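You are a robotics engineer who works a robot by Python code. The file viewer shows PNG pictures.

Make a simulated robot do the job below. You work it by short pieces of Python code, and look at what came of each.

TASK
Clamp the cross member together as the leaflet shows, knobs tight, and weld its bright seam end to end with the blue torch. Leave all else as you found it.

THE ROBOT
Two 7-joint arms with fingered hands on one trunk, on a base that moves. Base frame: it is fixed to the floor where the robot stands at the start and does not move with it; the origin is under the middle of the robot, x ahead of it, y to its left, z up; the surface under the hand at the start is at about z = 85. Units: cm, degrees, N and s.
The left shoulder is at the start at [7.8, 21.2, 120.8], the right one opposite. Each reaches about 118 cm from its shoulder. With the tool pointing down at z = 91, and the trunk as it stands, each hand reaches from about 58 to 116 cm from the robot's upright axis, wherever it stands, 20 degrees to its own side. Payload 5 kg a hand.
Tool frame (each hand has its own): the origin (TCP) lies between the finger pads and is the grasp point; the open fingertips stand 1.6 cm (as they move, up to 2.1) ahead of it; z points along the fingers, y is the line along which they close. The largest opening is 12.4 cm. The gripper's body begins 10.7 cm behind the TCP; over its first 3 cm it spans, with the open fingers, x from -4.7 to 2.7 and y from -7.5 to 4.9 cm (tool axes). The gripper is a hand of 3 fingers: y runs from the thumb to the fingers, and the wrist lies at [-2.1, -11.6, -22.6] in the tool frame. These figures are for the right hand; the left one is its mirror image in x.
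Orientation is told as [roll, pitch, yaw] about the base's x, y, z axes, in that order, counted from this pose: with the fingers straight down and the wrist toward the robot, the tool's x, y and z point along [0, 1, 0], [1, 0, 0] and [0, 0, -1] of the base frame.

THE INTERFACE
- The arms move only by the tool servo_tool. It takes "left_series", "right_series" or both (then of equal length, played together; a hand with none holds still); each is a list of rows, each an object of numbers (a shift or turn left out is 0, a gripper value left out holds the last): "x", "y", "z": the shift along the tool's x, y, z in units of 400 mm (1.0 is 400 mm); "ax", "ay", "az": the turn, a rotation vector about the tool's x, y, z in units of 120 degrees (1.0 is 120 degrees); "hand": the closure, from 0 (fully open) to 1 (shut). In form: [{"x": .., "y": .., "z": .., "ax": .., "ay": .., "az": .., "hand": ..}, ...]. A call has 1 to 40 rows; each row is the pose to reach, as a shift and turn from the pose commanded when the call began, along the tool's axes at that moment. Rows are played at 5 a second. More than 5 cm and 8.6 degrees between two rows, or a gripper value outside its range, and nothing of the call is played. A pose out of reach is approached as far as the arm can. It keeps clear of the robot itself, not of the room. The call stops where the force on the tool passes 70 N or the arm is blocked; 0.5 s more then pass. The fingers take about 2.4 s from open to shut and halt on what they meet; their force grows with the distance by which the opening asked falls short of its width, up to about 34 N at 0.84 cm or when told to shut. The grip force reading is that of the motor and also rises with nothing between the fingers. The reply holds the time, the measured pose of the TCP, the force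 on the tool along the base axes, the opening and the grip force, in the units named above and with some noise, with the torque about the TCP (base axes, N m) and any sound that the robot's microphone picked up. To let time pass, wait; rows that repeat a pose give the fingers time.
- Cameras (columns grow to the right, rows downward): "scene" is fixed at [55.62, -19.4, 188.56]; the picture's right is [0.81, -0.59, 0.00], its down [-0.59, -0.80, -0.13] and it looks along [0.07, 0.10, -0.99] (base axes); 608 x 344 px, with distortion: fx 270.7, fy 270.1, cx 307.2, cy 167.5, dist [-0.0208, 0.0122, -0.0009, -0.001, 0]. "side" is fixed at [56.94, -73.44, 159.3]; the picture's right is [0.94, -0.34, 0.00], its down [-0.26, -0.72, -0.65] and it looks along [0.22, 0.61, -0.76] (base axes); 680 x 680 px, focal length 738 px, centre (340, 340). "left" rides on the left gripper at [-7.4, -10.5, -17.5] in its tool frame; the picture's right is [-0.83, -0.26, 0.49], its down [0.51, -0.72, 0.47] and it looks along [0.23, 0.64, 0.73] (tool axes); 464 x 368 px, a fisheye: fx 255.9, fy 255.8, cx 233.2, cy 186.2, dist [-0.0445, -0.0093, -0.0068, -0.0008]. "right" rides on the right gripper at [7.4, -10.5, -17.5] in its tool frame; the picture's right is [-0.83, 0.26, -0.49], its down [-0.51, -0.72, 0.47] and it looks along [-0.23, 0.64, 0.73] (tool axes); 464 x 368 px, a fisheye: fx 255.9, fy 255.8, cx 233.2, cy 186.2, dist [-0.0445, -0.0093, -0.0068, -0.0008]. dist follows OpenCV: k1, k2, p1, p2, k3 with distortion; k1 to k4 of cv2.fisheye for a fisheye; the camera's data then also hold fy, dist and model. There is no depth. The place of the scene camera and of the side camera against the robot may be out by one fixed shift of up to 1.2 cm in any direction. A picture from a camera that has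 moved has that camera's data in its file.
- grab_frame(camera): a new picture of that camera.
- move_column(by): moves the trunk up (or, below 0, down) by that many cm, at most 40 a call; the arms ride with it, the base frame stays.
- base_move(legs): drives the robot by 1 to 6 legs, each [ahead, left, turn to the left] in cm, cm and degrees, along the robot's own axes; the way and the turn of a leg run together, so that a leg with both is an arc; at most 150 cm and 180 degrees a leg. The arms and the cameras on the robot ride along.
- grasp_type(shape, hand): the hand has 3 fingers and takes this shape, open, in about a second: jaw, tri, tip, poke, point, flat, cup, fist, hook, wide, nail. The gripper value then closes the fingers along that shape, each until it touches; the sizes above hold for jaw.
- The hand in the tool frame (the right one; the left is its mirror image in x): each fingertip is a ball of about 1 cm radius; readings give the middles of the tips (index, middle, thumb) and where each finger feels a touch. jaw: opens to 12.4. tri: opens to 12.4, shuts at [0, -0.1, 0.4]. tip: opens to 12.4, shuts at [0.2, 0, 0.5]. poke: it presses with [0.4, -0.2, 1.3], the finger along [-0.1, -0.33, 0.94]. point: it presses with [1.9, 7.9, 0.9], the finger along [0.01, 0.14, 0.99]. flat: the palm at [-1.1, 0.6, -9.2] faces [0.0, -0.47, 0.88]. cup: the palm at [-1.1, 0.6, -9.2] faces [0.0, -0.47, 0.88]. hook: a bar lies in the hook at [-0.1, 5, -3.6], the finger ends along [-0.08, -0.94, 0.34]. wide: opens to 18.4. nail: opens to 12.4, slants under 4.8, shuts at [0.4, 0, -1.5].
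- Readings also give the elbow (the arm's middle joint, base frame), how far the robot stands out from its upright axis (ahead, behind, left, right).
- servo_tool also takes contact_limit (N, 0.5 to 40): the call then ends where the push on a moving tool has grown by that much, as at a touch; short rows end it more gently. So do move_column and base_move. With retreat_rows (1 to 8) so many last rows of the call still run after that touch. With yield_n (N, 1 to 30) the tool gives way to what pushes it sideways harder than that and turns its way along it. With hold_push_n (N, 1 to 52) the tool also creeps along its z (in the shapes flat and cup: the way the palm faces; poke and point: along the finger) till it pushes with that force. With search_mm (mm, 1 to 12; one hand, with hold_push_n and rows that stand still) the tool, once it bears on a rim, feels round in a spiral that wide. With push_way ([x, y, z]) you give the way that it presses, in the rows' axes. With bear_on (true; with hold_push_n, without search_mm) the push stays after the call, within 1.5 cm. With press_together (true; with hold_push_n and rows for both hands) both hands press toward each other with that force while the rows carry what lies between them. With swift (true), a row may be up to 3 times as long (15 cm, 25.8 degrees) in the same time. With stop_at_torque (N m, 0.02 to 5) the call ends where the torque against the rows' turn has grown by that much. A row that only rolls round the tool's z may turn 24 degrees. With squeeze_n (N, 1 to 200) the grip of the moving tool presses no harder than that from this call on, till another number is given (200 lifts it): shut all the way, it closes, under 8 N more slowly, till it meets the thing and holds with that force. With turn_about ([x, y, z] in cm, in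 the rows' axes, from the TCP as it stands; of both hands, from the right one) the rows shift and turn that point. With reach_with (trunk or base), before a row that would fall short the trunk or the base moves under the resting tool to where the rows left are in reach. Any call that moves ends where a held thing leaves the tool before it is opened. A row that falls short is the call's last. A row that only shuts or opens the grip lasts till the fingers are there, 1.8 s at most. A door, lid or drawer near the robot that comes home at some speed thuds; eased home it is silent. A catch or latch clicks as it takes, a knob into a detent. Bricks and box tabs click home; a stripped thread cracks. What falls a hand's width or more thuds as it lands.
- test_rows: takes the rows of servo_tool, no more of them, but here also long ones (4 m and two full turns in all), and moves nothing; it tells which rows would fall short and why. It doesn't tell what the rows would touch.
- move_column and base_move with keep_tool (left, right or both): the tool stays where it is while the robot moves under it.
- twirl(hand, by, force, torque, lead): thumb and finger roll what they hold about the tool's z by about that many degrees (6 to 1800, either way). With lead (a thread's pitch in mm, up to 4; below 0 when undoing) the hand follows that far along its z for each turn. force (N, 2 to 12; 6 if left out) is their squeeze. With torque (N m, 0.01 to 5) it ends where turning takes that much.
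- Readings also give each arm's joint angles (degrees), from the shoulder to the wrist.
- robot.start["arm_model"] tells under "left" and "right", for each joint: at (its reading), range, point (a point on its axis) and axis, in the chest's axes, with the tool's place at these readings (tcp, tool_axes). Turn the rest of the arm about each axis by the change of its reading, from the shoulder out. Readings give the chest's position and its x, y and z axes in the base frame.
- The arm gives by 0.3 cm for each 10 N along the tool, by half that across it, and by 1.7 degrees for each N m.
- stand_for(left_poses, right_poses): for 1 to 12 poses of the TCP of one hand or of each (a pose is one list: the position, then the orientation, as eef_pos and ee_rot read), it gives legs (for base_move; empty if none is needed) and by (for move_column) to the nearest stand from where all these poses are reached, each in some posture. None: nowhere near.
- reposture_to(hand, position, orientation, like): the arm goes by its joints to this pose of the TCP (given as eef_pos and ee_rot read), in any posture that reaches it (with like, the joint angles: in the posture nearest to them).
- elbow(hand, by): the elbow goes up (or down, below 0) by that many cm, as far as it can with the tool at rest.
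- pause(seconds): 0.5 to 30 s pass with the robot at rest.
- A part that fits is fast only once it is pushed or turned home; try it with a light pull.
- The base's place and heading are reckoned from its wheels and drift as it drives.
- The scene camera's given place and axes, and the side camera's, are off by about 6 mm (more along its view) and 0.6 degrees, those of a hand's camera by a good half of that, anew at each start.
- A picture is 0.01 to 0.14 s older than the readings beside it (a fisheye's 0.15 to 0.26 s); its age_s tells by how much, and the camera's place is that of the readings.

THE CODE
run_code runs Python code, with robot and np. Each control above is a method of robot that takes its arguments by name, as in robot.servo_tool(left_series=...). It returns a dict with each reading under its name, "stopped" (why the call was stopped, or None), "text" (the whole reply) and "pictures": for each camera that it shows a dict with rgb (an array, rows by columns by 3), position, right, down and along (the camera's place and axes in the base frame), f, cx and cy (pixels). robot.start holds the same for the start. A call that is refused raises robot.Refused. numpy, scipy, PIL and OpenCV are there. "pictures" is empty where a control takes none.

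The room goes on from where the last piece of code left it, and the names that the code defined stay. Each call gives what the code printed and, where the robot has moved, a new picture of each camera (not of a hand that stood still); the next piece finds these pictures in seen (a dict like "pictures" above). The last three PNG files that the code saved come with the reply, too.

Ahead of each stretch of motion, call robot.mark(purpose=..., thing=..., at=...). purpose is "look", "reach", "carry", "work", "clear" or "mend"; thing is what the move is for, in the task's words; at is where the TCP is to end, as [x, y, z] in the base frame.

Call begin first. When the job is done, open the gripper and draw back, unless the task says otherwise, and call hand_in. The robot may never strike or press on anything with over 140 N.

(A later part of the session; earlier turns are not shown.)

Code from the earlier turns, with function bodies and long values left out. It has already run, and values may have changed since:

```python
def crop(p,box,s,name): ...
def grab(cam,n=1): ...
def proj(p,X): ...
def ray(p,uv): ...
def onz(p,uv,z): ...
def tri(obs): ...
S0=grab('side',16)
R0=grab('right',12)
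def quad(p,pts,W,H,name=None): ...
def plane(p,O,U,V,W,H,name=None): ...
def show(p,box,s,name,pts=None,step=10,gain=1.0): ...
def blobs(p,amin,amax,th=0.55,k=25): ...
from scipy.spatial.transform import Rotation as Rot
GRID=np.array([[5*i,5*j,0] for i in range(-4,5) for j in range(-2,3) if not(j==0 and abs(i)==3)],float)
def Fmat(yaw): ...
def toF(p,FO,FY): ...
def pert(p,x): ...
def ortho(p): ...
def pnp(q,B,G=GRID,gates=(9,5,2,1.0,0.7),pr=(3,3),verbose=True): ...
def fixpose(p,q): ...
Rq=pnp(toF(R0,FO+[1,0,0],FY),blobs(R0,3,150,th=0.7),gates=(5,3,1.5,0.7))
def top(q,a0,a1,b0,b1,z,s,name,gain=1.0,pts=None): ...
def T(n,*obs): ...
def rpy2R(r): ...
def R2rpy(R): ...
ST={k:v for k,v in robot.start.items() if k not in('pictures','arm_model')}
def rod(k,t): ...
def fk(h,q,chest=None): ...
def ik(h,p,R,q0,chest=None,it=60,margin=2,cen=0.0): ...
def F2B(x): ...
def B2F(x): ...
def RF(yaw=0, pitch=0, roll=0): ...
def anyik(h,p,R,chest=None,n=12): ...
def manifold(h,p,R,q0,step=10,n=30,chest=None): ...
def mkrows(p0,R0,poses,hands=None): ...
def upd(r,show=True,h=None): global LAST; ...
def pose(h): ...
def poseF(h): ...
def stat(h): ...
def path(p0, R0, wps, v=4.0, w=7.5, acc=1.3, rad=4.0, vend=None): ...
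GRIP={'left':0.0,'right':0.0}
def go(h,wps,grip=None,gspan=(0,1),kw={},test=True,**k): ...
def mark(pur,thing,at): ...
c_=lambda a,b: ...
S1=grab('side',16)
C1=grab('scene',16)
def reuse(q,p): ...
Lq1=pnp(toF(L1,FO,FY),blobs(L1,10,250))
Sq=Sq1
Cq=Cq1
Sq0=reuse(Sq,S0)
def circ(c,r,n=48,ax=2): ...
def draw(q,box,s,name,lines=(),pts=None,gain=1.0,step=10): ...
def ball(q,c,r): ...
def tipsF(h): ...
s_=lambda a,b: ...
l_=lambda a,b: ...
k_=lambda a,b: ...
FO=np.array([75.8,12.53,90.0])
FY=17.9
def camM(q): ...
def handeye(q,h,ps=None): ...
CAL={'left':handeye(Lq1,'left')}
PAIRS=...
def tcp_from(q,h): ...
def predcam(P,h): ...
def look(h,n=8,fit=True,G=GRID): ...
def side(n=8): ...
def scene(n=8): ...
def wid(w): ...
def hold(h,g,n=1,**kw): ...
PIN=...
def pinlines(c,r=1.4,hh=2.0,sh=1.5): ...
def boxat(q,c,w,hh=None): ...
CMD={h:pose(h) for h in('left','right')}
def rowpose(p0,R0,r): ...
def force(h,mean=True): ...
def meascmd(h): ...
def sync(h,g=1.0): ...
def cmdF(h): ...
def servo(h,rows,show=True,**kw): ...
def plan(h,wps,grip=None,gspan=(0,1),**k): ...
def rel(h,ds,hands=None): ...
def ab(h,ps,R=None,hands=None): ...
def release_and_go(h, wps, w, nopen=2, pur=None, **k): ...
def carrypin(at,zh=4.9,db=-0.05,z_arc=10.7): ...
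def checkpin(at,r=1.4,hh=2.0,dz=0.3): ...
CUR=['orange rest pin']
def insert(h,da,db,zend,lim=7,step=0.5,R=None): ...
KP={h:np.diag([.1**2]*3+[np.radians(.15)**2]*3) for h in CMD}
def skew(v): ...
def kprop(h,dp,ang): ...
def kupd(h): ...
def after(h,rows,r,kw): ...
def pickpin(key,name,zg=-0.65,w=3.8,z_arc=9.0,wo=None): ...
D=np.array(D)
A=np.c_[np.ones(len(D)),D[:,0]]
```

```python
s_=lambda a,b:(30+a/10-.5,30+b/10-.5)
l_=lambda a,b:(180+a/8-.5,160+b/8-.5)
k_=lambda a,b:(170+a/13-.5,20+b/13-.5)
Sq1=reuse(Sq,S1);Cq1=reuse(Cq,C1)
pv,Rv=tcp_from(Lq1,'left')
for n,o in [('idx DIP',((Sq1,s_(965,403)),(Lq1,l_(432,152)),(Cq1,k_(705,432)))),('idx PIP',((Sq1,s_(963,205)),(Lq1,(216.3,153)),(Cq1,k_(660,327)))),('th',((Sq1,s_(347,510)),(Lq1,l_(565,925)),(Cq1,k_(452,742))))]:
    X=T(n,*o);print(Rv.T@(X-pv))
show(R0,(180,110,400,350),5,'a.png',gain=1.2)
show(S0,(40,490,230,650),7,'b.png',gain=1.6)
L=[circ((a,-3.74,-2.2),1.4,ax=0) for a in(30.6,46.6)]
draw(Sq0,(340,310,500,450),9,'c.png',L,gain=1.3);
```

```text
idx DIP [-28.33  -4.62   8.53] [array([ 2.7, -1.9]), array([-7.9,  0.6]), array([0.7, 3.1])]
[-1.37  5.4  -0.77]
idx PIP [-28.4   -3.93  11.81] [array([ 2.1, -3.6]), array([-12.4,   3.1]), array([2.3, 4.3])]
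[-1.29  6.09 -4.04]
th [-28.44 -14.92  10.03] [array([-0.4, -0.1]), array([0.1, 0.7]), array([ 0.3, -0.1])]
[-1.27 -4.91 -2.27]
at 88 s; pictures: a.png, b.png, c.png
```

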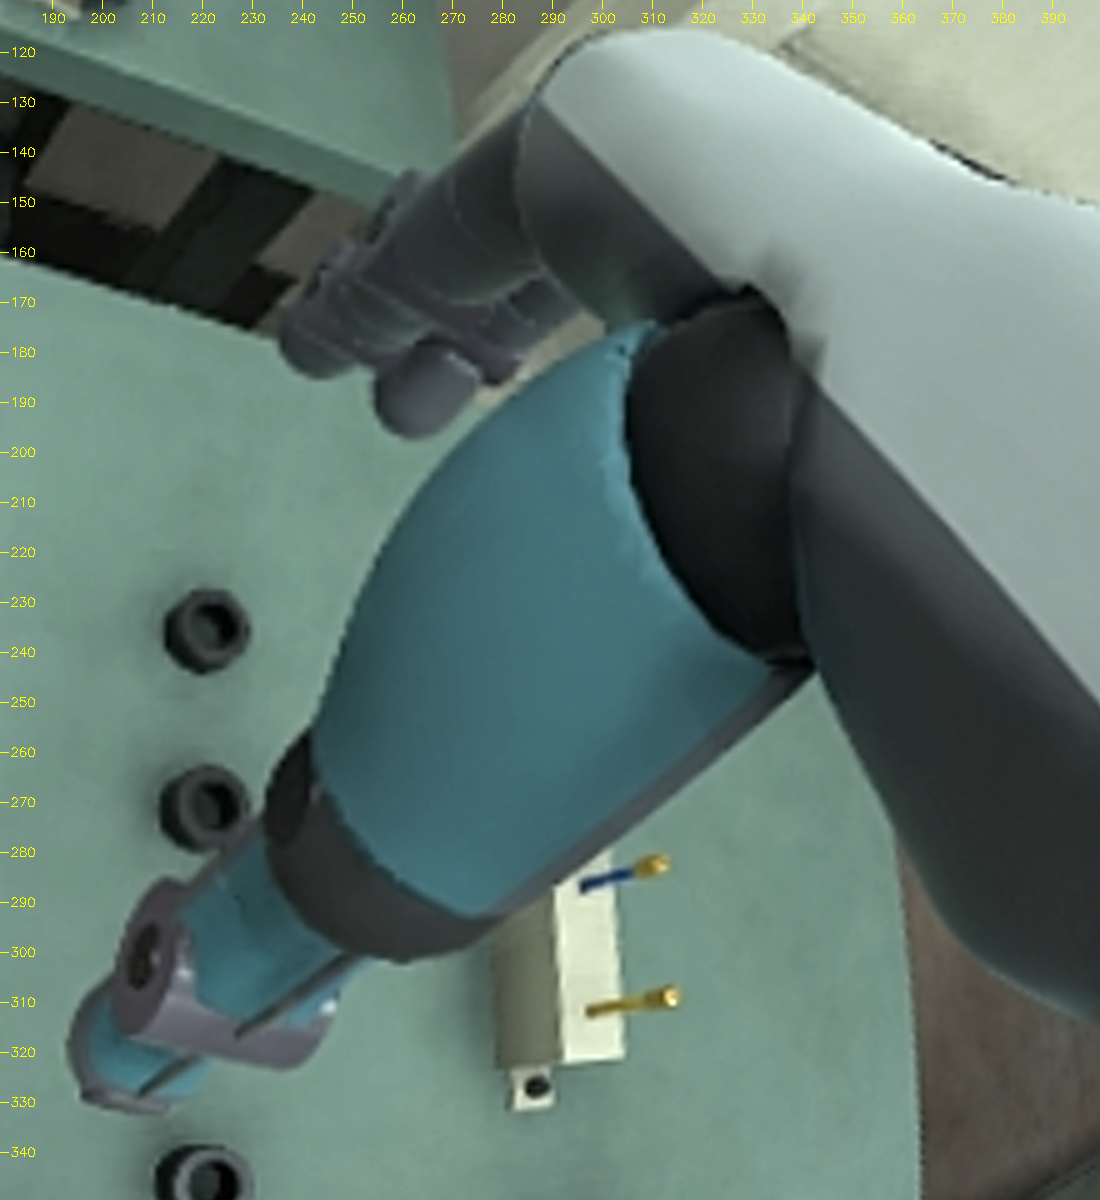

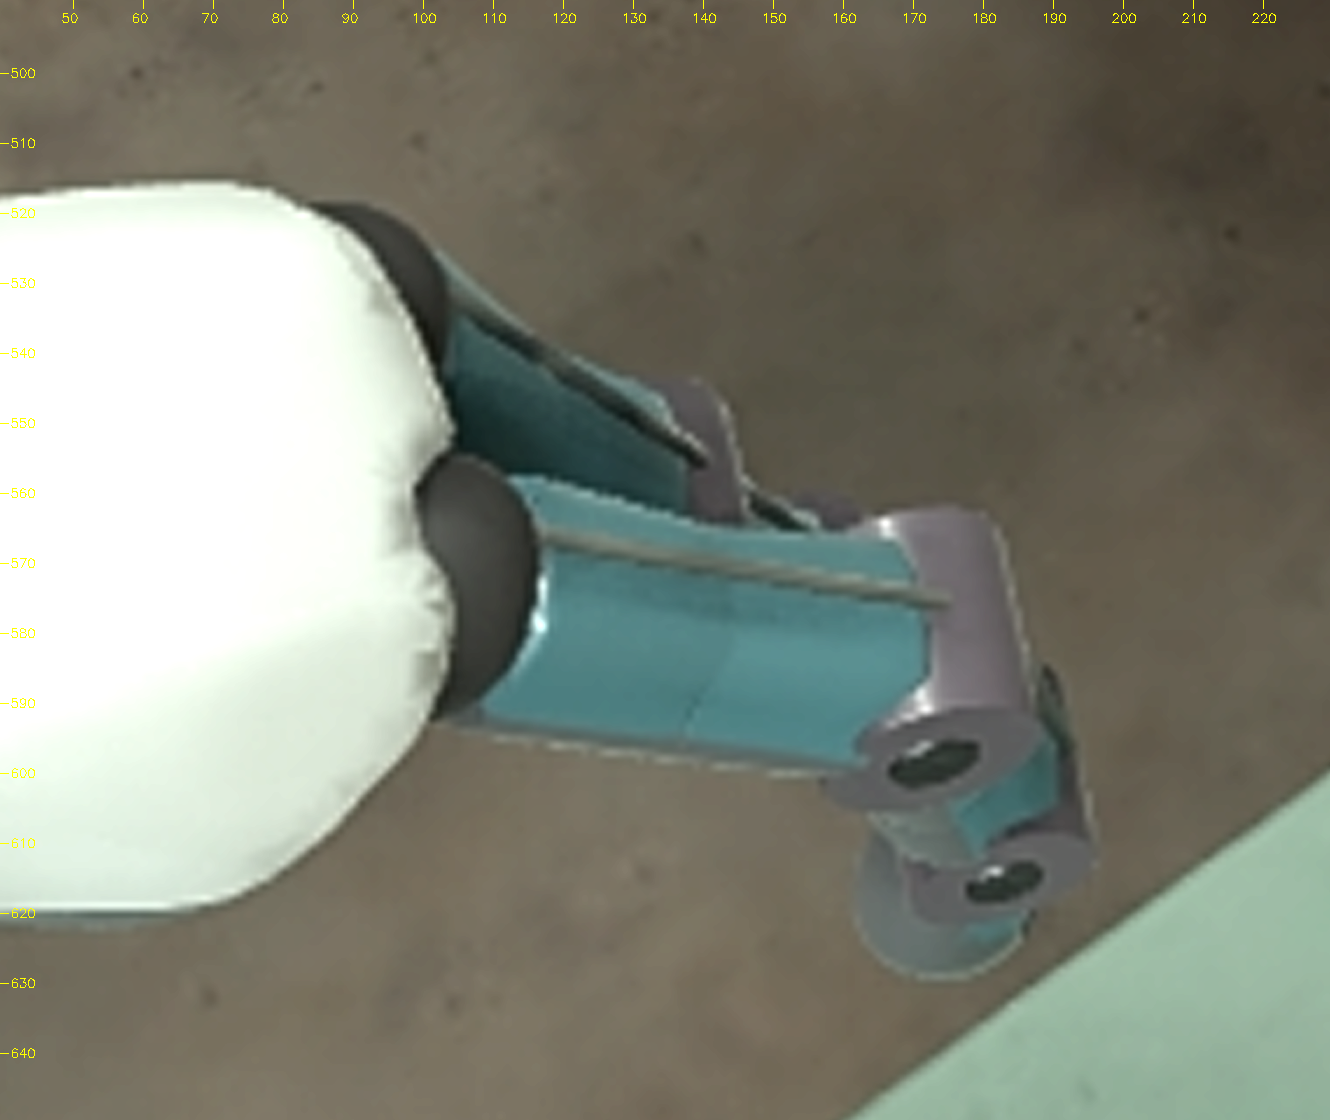

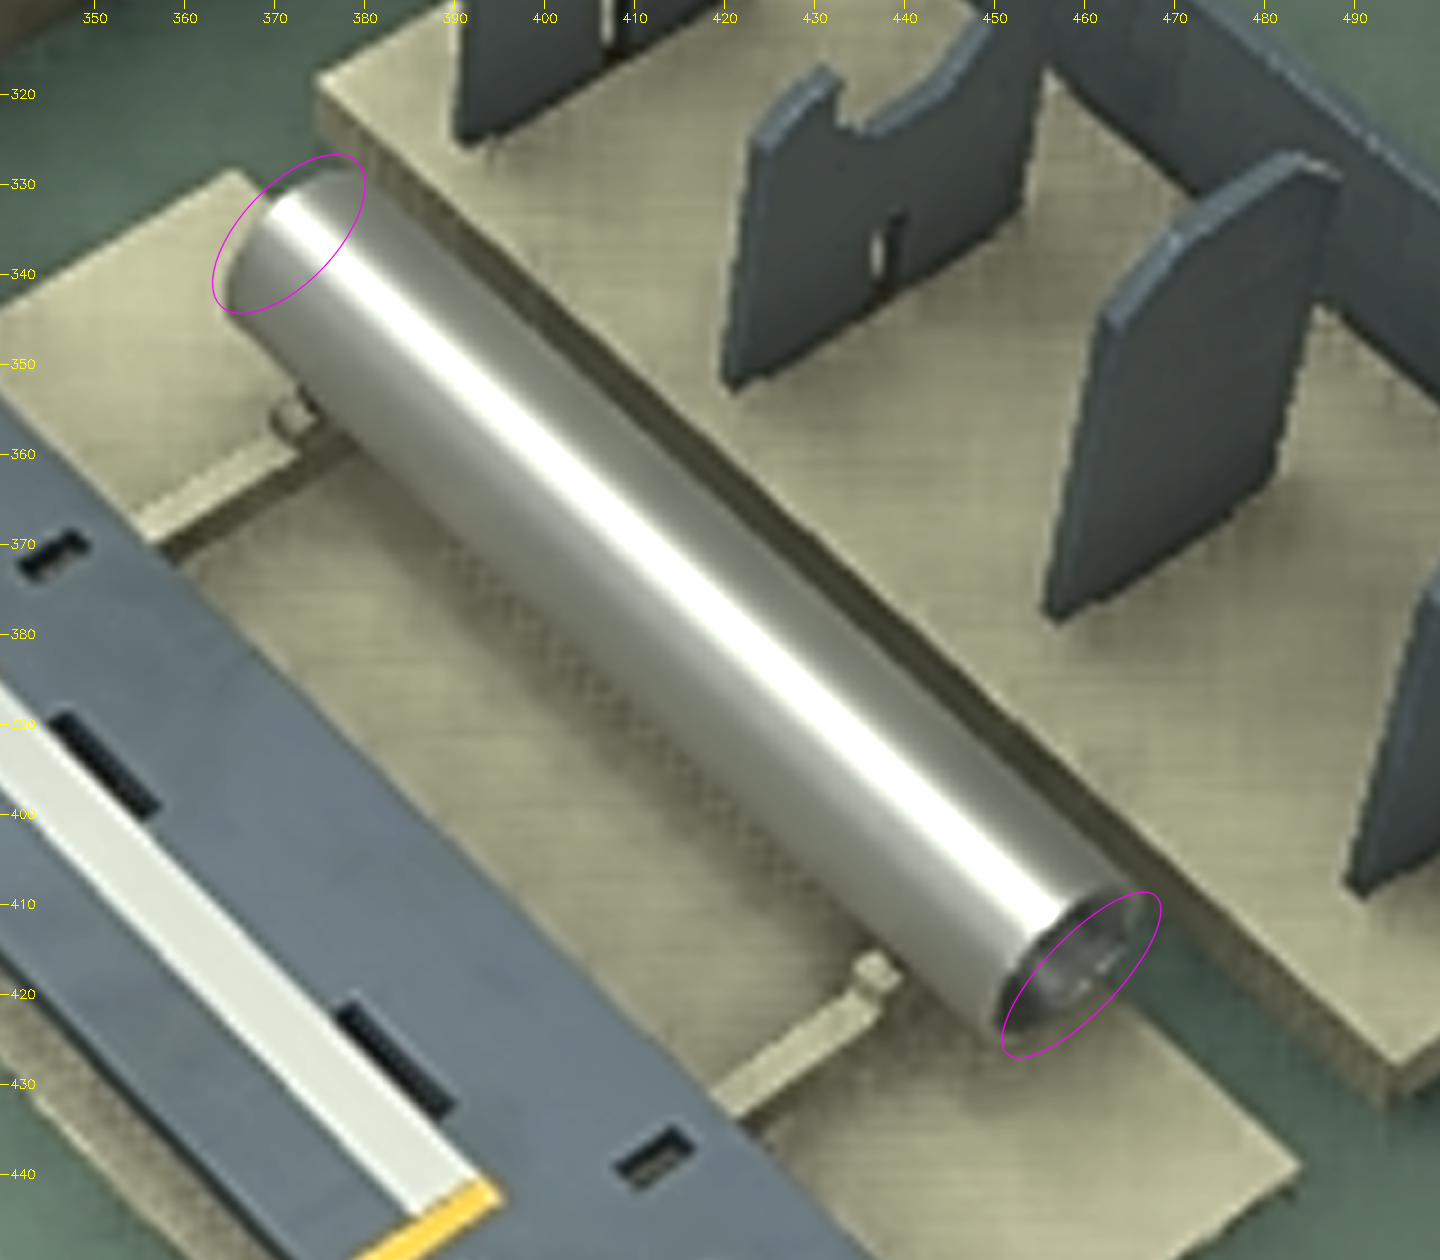

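```python
CORR={'left':lambda x:np.array([-0.05,-0.11-0.0042*x[0],0]),'right':lambda x:np.array([0,0,0.])}
def rawpose(h): return np.array(ST[h+'_eef_pos'],float),rpy2R(ST[h+'_ee_rot'])
def pose(h):
    p,R=rawpose(h); return p+Fmat(FY)@CORR[h](B2F(p)),R
def stat(h):
    p,R=pose(h); e=np.array(ST[h+'_ee_rot'])-[0,0,FY]
    print(f"{h} t={ST['clock']} F{B2F(p)} rpy{e} force(F){Fmat(FY).T@force(h)} tq{Fmat(FY).T@np.array(ST[h+'_ft_torque'])} w={ST[h+'_gripper_width']} g={ST[h+'_grasp_force']} q={np.round(ST[h+'_joint angles']).astype(int).tolist()} elbF{B2F(ST[h+'_elbow']).round(0)}")
def look(h,n=8,fit=True,G=GRID):
    P=grab(h,n); q=predcam(P,h)
    if fit:
        q=pnp(q,blobs(P,6,450,k=41),G=G,gates=(5,2.5,1.2,0.5,0.3),pr=(0.5,0.5))
        p,R=tcp_from(q,h); p0,R0=poseF(h)
        print('vision TCP',p,'minus reading',p-p0,'rot',np.degrees(Rot.from_matrix(R@R0.T).as_rotvec()))
        PAIRS[h].append((q,rawpose(h)))
    return q
def go2(rl,rr,test=True,**kw):
    n=max(len(rl),len(rr)); rl=rl+[rl[-1]]*(n-len(rl)); rr=rr+[rr[-1]]*(n-len(rr))
    if test:
        t=robot.test_rows(left_series=rl,right_series=rr)
        if 'every row is in reach' not in t['text']: print(t['text']); raise Exception('out of reach')
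    r=upd(robot.servo_tool(left_series=rl,right_series=rr,**kw)); after('left',rl,r,kw); after('right',rr,r,kw); return r
def shape(h,s):
    upd(robot.grasp_type(shape=s,hand=h),h=h); GRIP[h]=0.0; print(ST[h+'_fingertips'])
mark('clear','second black heel pin',(-29,-3,10))
hold('left',wid(3.8),2,show=False)
mark('reach','base plate',(38.67,-11.2,-2.9))
shape('right','tip'); sync('right',0.5)
p=cmdF('left')
rl=plan('left',[((p[0],p[1],8.5),RF(0)),((-29,-3,10),RF(-55))],acc=1.0,w=6)
rr=plan('right',[((39,-13,12),RF(0)),((38.67,-11.3,4),RF(0))],grip=wid(6.6),gspan=(0.1,0.9))
print(len(rl),len(rr))
go2(rl,rr)
print(ST['right_fingertips'])
```

```text
right t=90.9 F[ 48.78 -47.99  12.85] rpy[  0.   0. -18.] force(F)[0.19 0.25 0.8 ] tq[0.02 0.04 0.  ] w=11.61 g=0.0 q=[37, 147, -43, 138, 27, -2, 101] elbF[ 37. -86.  69.]
[[-0.08, 7.12, 0.24], [-1.29, -0.37, -5.31], [0.03, -7.21, 0.21]]
15 14
  | left joints allow a turn about the tool's z of: [170.0, -160.0] | right joints allow a turn about the tool's z of: [140.0, 0.0]
left t=94.9 F[-29.06  -2.98  10.03] rpy[ -0.3   0.3 -54.9] force(F)[ 0.13 -0.88  0.3 ] tq[ 0.   -0.02 -0.02] w=4.0 g=0.2 q=[131, 83, -99, 116, 96, -54, -6] elbF[-71. -39.  32.]
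right t=94.9 F[ 38.8  -11.03   3.92] rpy[-0.2 -0.1  0. ] force(F)[-0.79  0.47 -0.1 ] tq[ 0.01 -0.    0.02] w=6.54 g=0.1 q=[-21, 133, 30, 108, 76, -25, 49] elbF[ 52. -59.  49.]
cmd-meas gap [ 0.13  0.27 -0.08]
[[0.01, 4.3, 0.48], [-1.38, -0.51, -5.6], [0.01, -4.53, 0.34]]
at 95 s; pictures: scene, right, left, side
```

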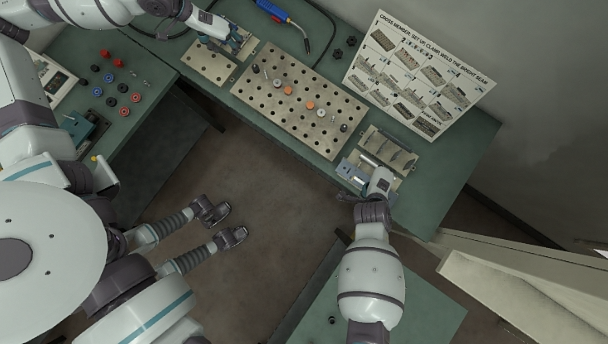

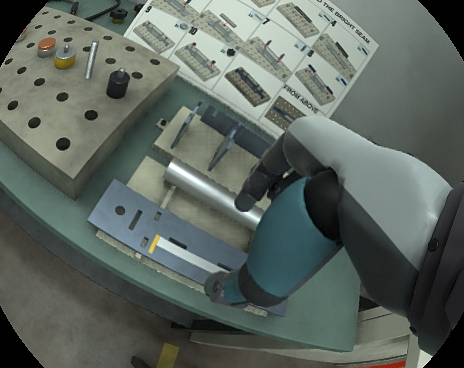

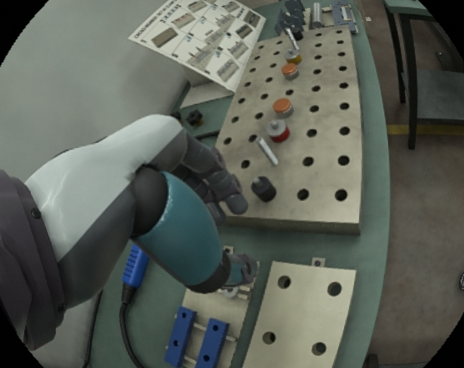

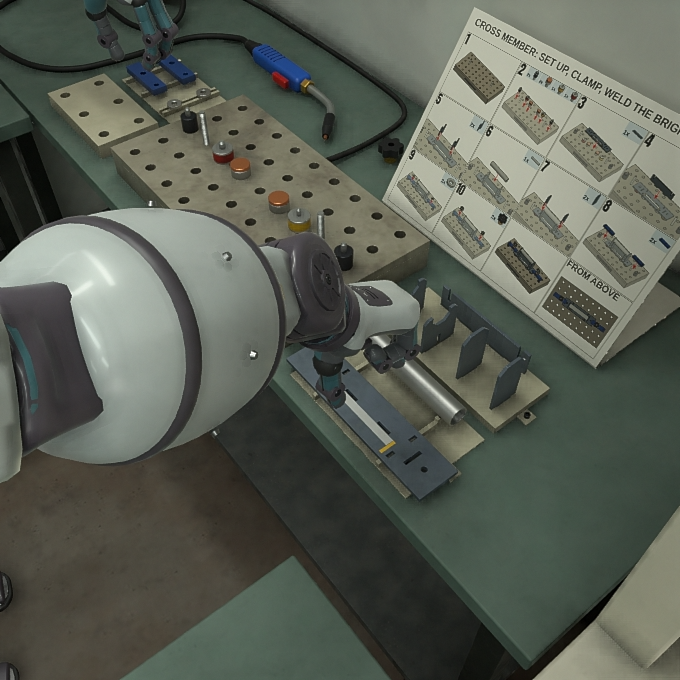

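```python
R1=grab('right',12)
Rq1=pnp(toF(R1,FO,FY),blobs(R1,6,450,k=41),gates=(8,4,2,1,.4));print(fixpose(R1,Rq1))
print(handeye(Rq1,'right'))
print(handeye(Rq,'right',(B2F(robot.start['right_eef_pos']),Fmat(FY).T@rpy2R(robot.start['right_ee_rot']))))
Lp=look('left')
s=side(12);c=scene(12)
tp=tipsF('right')[[0,2]];print(tp)
draw(Rq1,(190,160,300,320),7,'a.png',[ball(Rq1,x,.9) for x in tp],gain=1.5)
draw(s,(300,320,430,420),10,'b.png',[ball(s,x,.9) for x in tp],gain=1.8)
draw(c,(345,150,415,210),16,'c.png',[ball(c,x,.9) for x in tp],gain=1.5);
```

```text
n 20 rms 0.06 x [ 0.02 -0.21  0.3  -0.26 -0.04 -0.13]
(array([76.  , 12.68, 89.82]), np.float64(18.028126056872736), array([-0.24, -0.12]))
(array([  7.33, -10.8 , -17.61]), array([[-0.83, -0.5 , -0.23],
       [ 0.26, -0.73,  0.64],
       [-0.49,  0.47,  0.73]]))
(array([  7.32, -10.79, -17.67]), array([[-0.83, -0.51, -0.23],
       [ 0.26, -0.72,  0.64],
       [-0.49,  0.47,  0.73]]))
n 34 rms 0.07 x [ 0.02 -0.12 -0.04  0.15 -0.07 -0.07]
vision TCP [-29.01  -3.06  10.03] minus reading [ 0.06 -0.08  0.  ] rot [ 0.15 -0.07 -0.07]
[[ 38.79  -6.73   3.45]
 [ 38.79 -15.56   3.57]]
at 95 s; pictures: a.png, b.png, c.png
```

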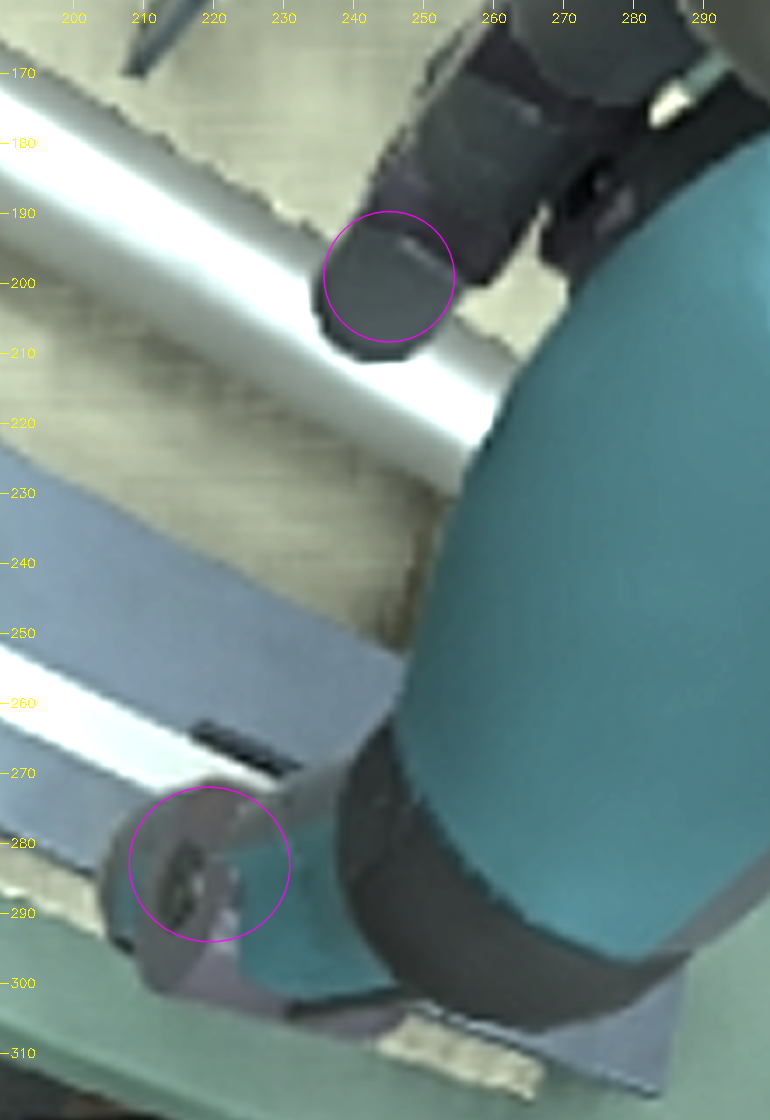

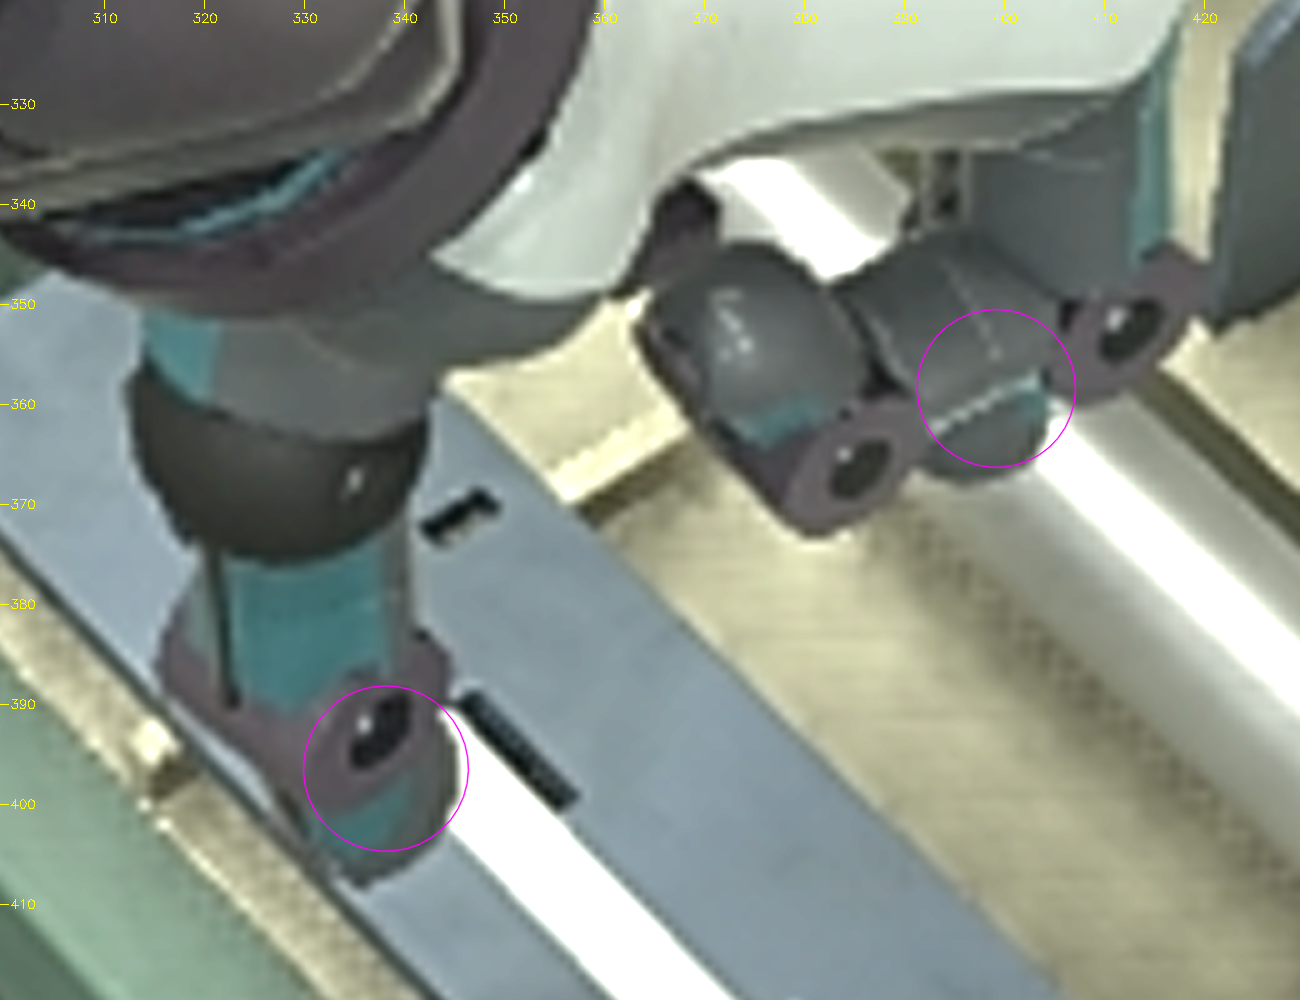

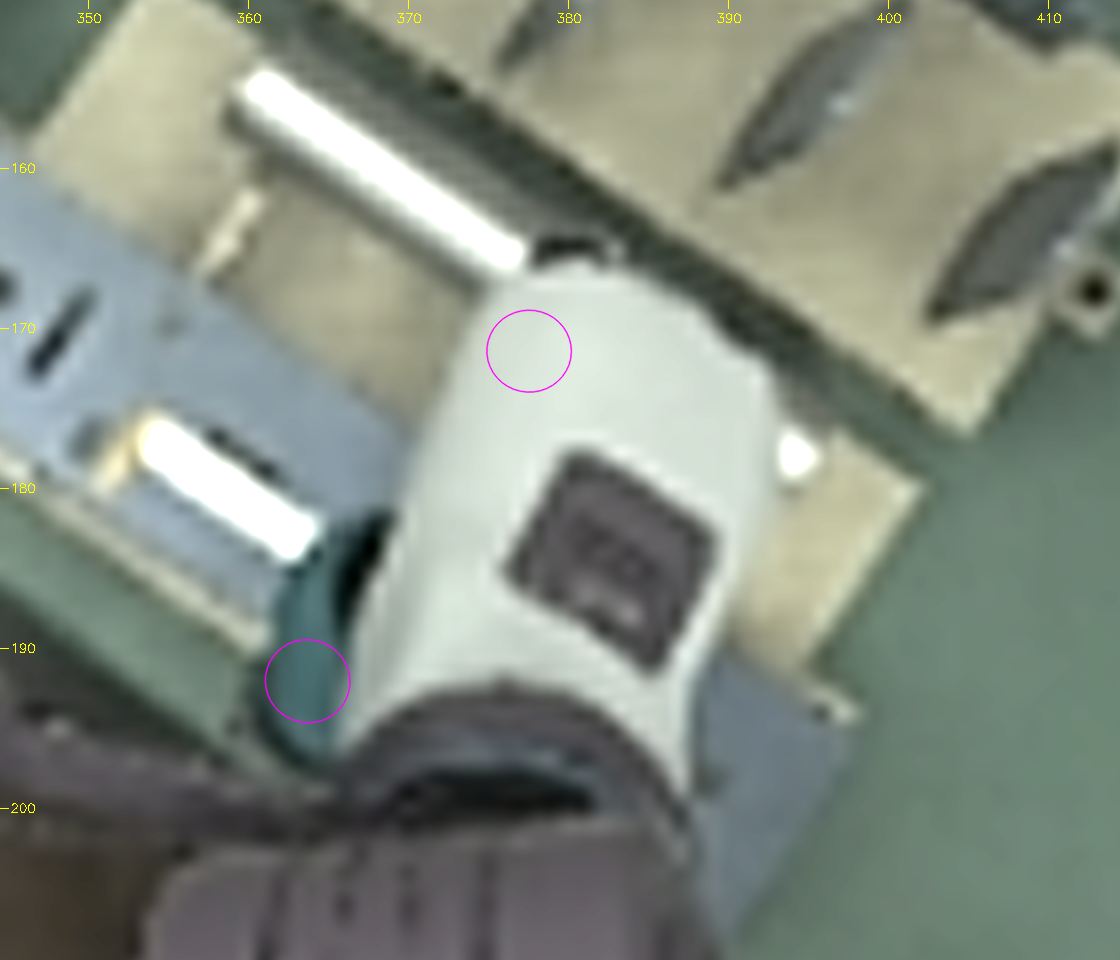

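```python
CORR['right']=CORR['left']
CAL['right']=handeye(Rq1,'right');print(CAL['right'][0])
CMD['right']=pose('right'); KP['right']=np.diag([.08**2]*3+[np.radians(.12)**2]*3)
tp=tipsF('right')[[0,2]];print(tp)
PL=np.array([38.67,-11.15,-3.19])
def rect(c,la,lb,R=np.eye(3),off=(0,0,0)): return np.array(c)+(np.array([[-la,-lb,0],[la,-lb,0],[la,lb,0],[-la,lb,0]])/2+off)@R.T
def dens(P,n=10): return np.concatenate([np.linspace(P[i],P[(i+1)%len(P)],n,endpoint=False) for i in range(len(P))])
def platelines(c,R=np.eye(3)):
    c=np.array(c,float); L=[dens(rect(c,25,5.7,R))]
    L+=[c+(circ((-10,0,0),.55))@R.T,c+(circ((10,0,0),.4))@R.T]
    for sg in(-1,1):
        L+=[rect(c,.5,2.5,R,(8.1*sg,0,0)),rect(c,2.1,.5,R,(3*sg,0,0)),rect(c,.5,1.05,R,(6.2*sg,1.7,0)),rect(c,.5,1.05,R,(6.2*sg,-1.7,0))]
    return L
draw(Rq1,(80,160,300,325),6.5,'a.png',[ball(Rq1,x,.9) for x in tp]+platelines(PL),gain=1.3)
draw(s,(300,320,430,420),10,'b.png',[ball(s,x,.9) for x in tp],gain=1.8)
draw(Sq0,(280,330,470,505),8,'c.png',platelines(PL),gain=1.5);
```

```text
[  7.28 -10.53 -17.61]
[[ 38.74  -7.     3.45]
 [ 38.74 -15.83   3.57]]
at 95 s; pictures: a.png, b.png, c.png
```

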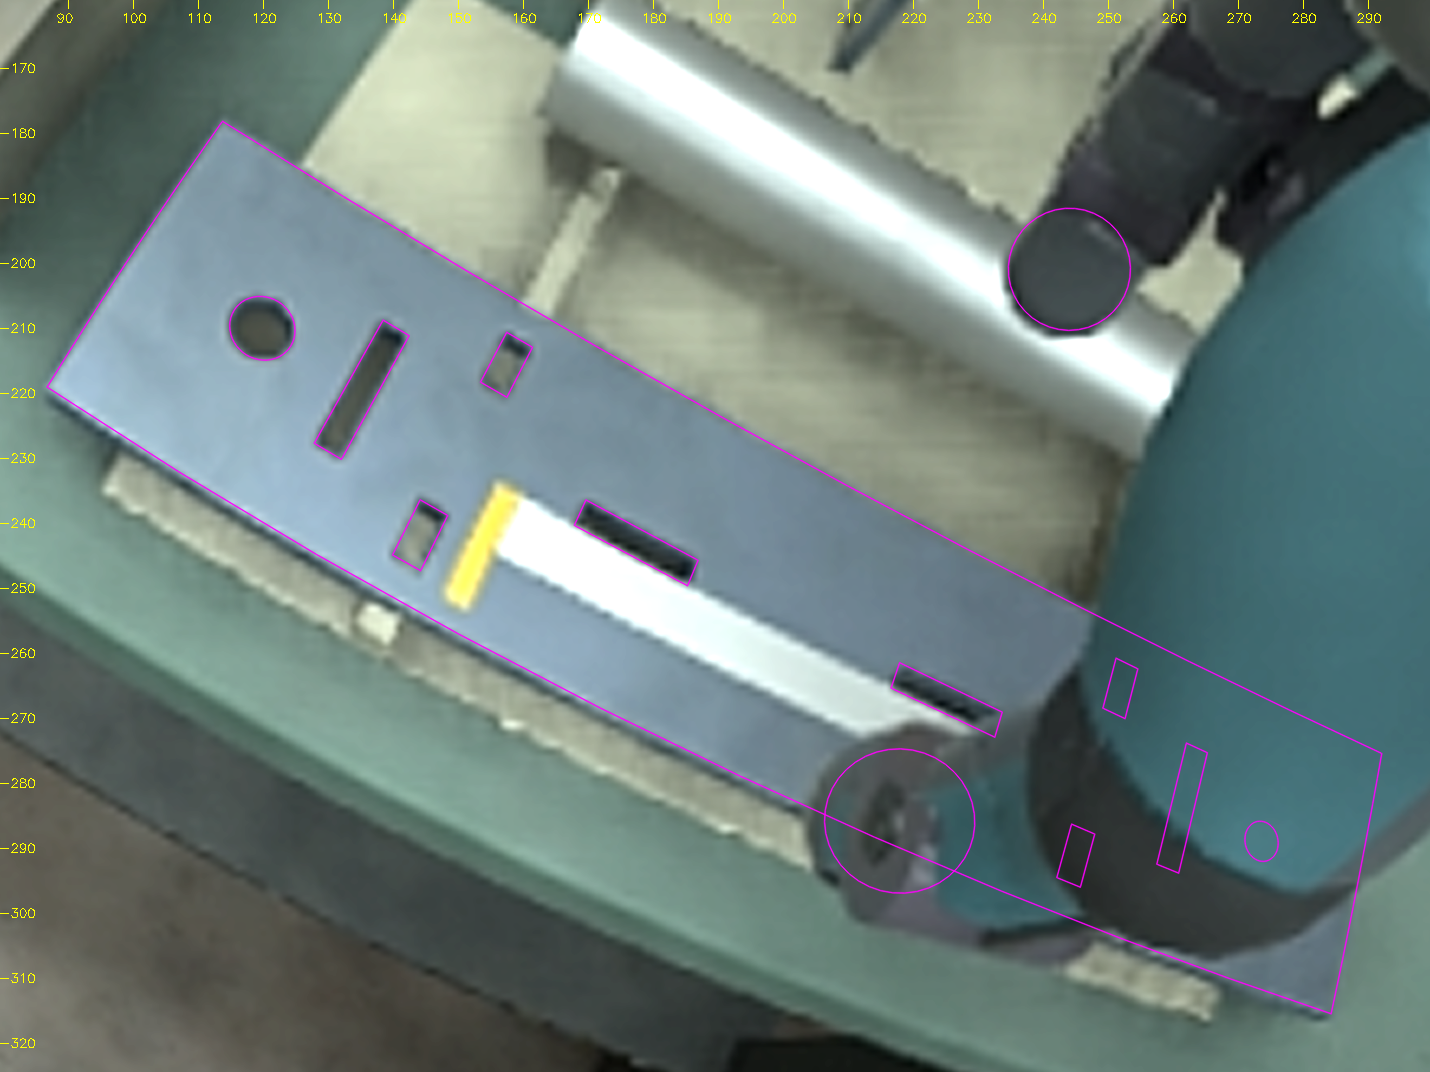

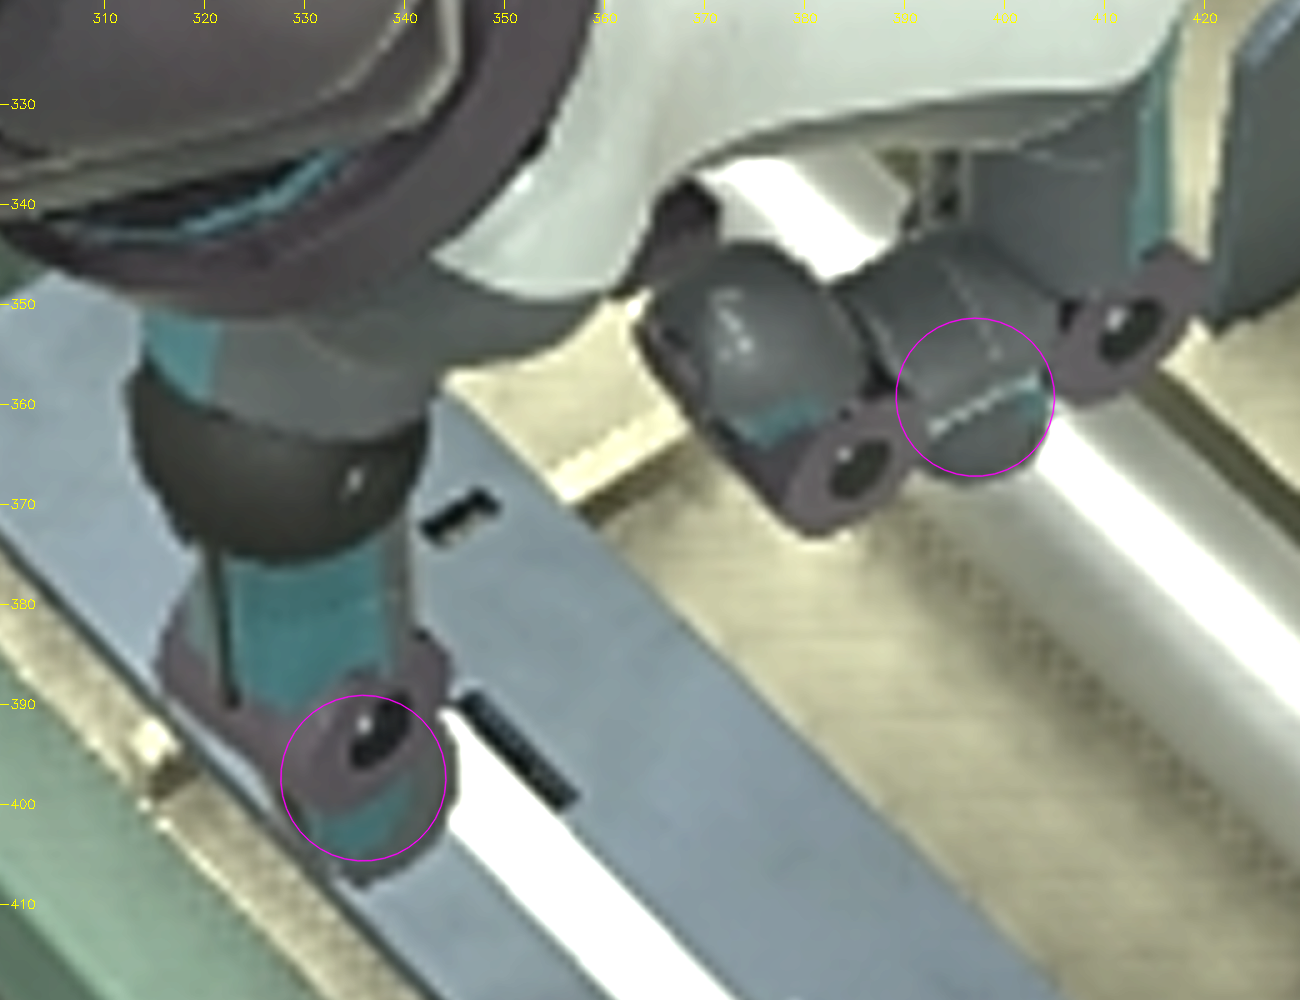

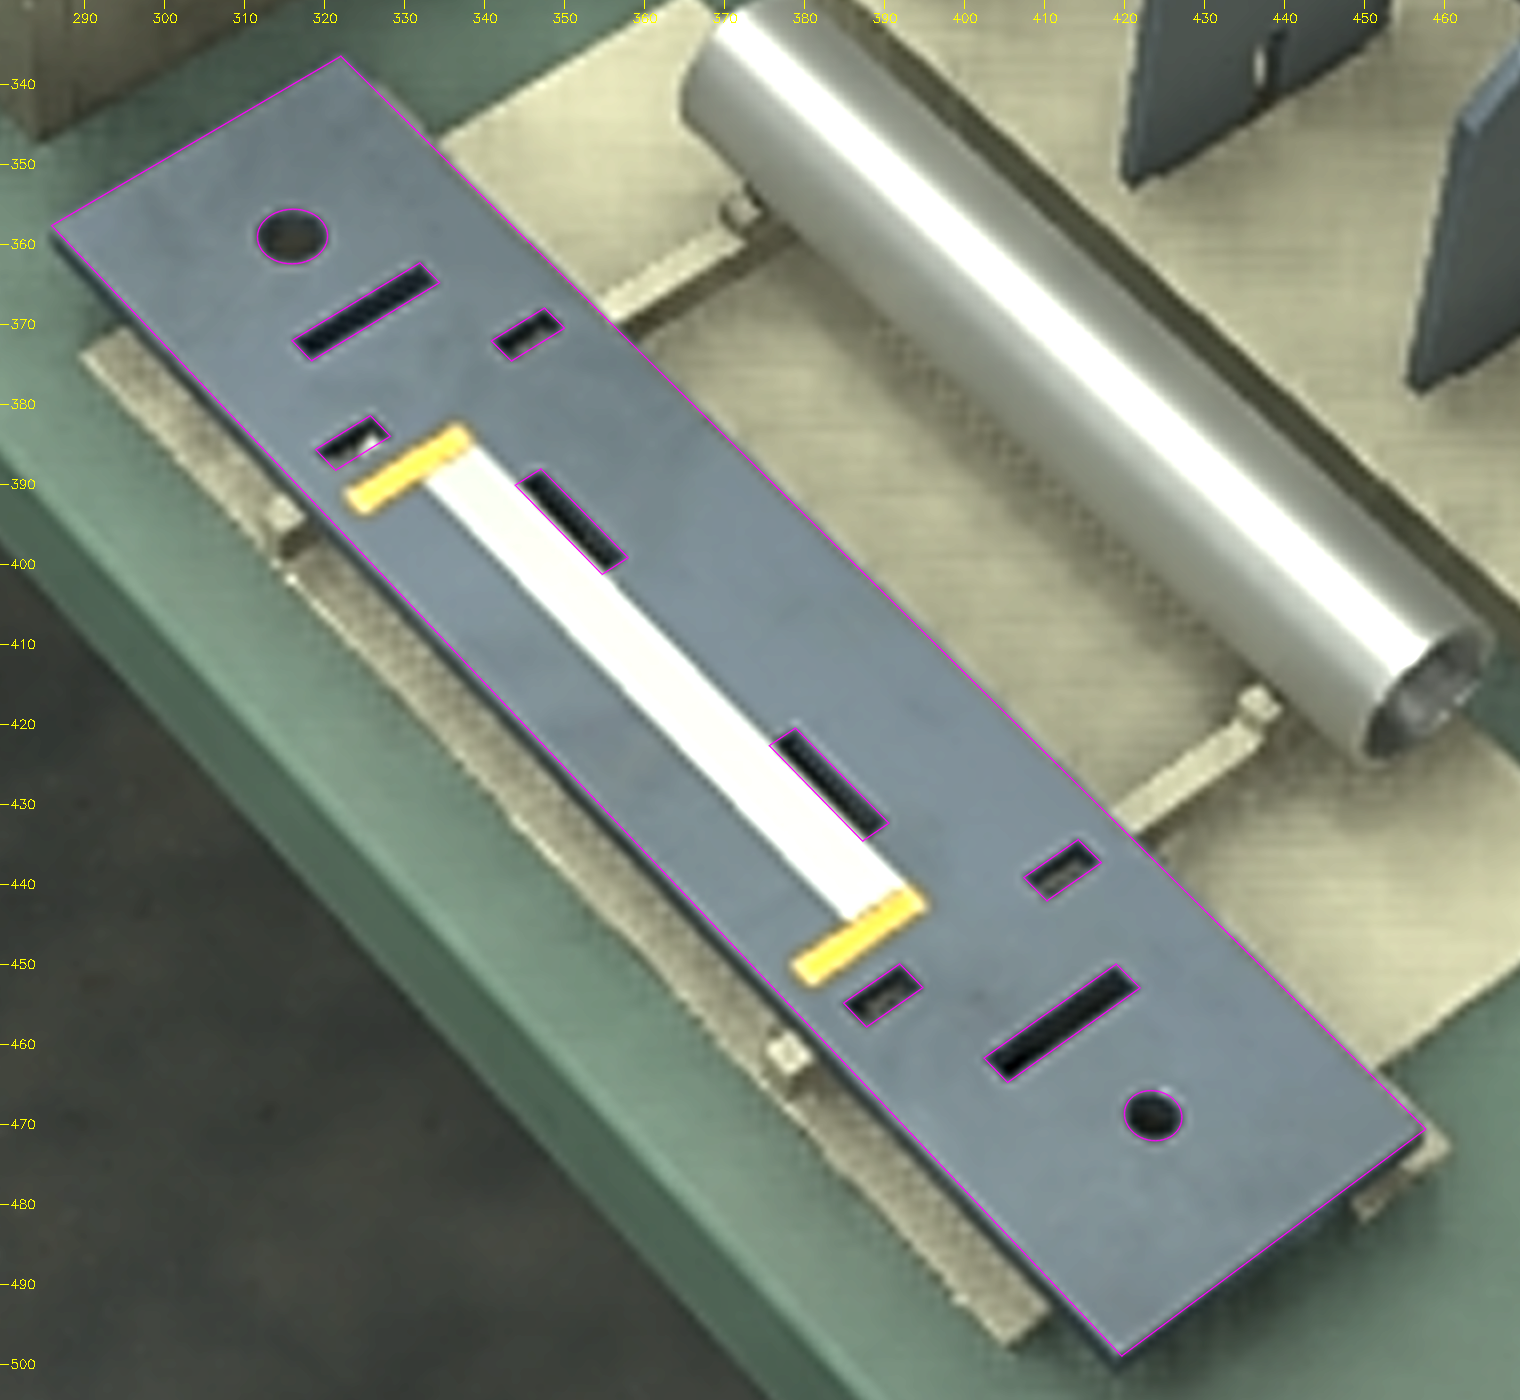

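```python
go('right',[((38.67,-11.3,0),RF(0)),((38.67,-11.3,-3.02),RF(0))],grip=wid(6.2),gspan=(0,.4),v=1.0,acc=.6,kw=dict(contact_limit=4))
print(ST['right_fingertips'])
q=look('right'); s=side()
tp=tipsF('right')[[0,2]];print(tp)
draw(q,(150,130,300,325),6.5,'a.png',[ball(q,x,.9) for x in tp]+platelines(PL),gain=1.5)
draw(s,(300,340,440,450),10,'b.png',[ball(s,x,.9) for x in tp],gain=1.8);
```

```text
| right_touch: [[0.0, 3.72, 0.83], -, -] | right joints allow a turn about the tool's z of: [140.0, -10.0]
right t=98.0 F[ 38.55 -11.7   -2.99] rpy[ 0.3  0.1 -0.1] force(F)[0.27 1.17 1.8 ] tq[ 0.04 -0.    0.05] w=6.41 g=0.2 q=[-29, 132, 32, 106, 64, -24, 58] elbF[ 53. -57.  45.]
cmd-meas gap [-0.12 -0.4   0.03]
[[-0.03, 4.18, 0.46], [-1.38, -0.51, -5.6], [0.07, -4.21, 0.27]]
n 10 rms 0.04 x [ 0.01  0.15  0.29 -0.04 -0.12  0.19]
vision TCP [ 38.56 -11.54  -2.69] minus reading [0.01 0.16 0.3 ] rot [-0.04 -0.12  0.19]
[[ 38.58  -7.52  -3.46]
 [ 38.47 -15.91  -3.25]]
at 98 s; pictures: scene, right, side, a.png, b.png
```

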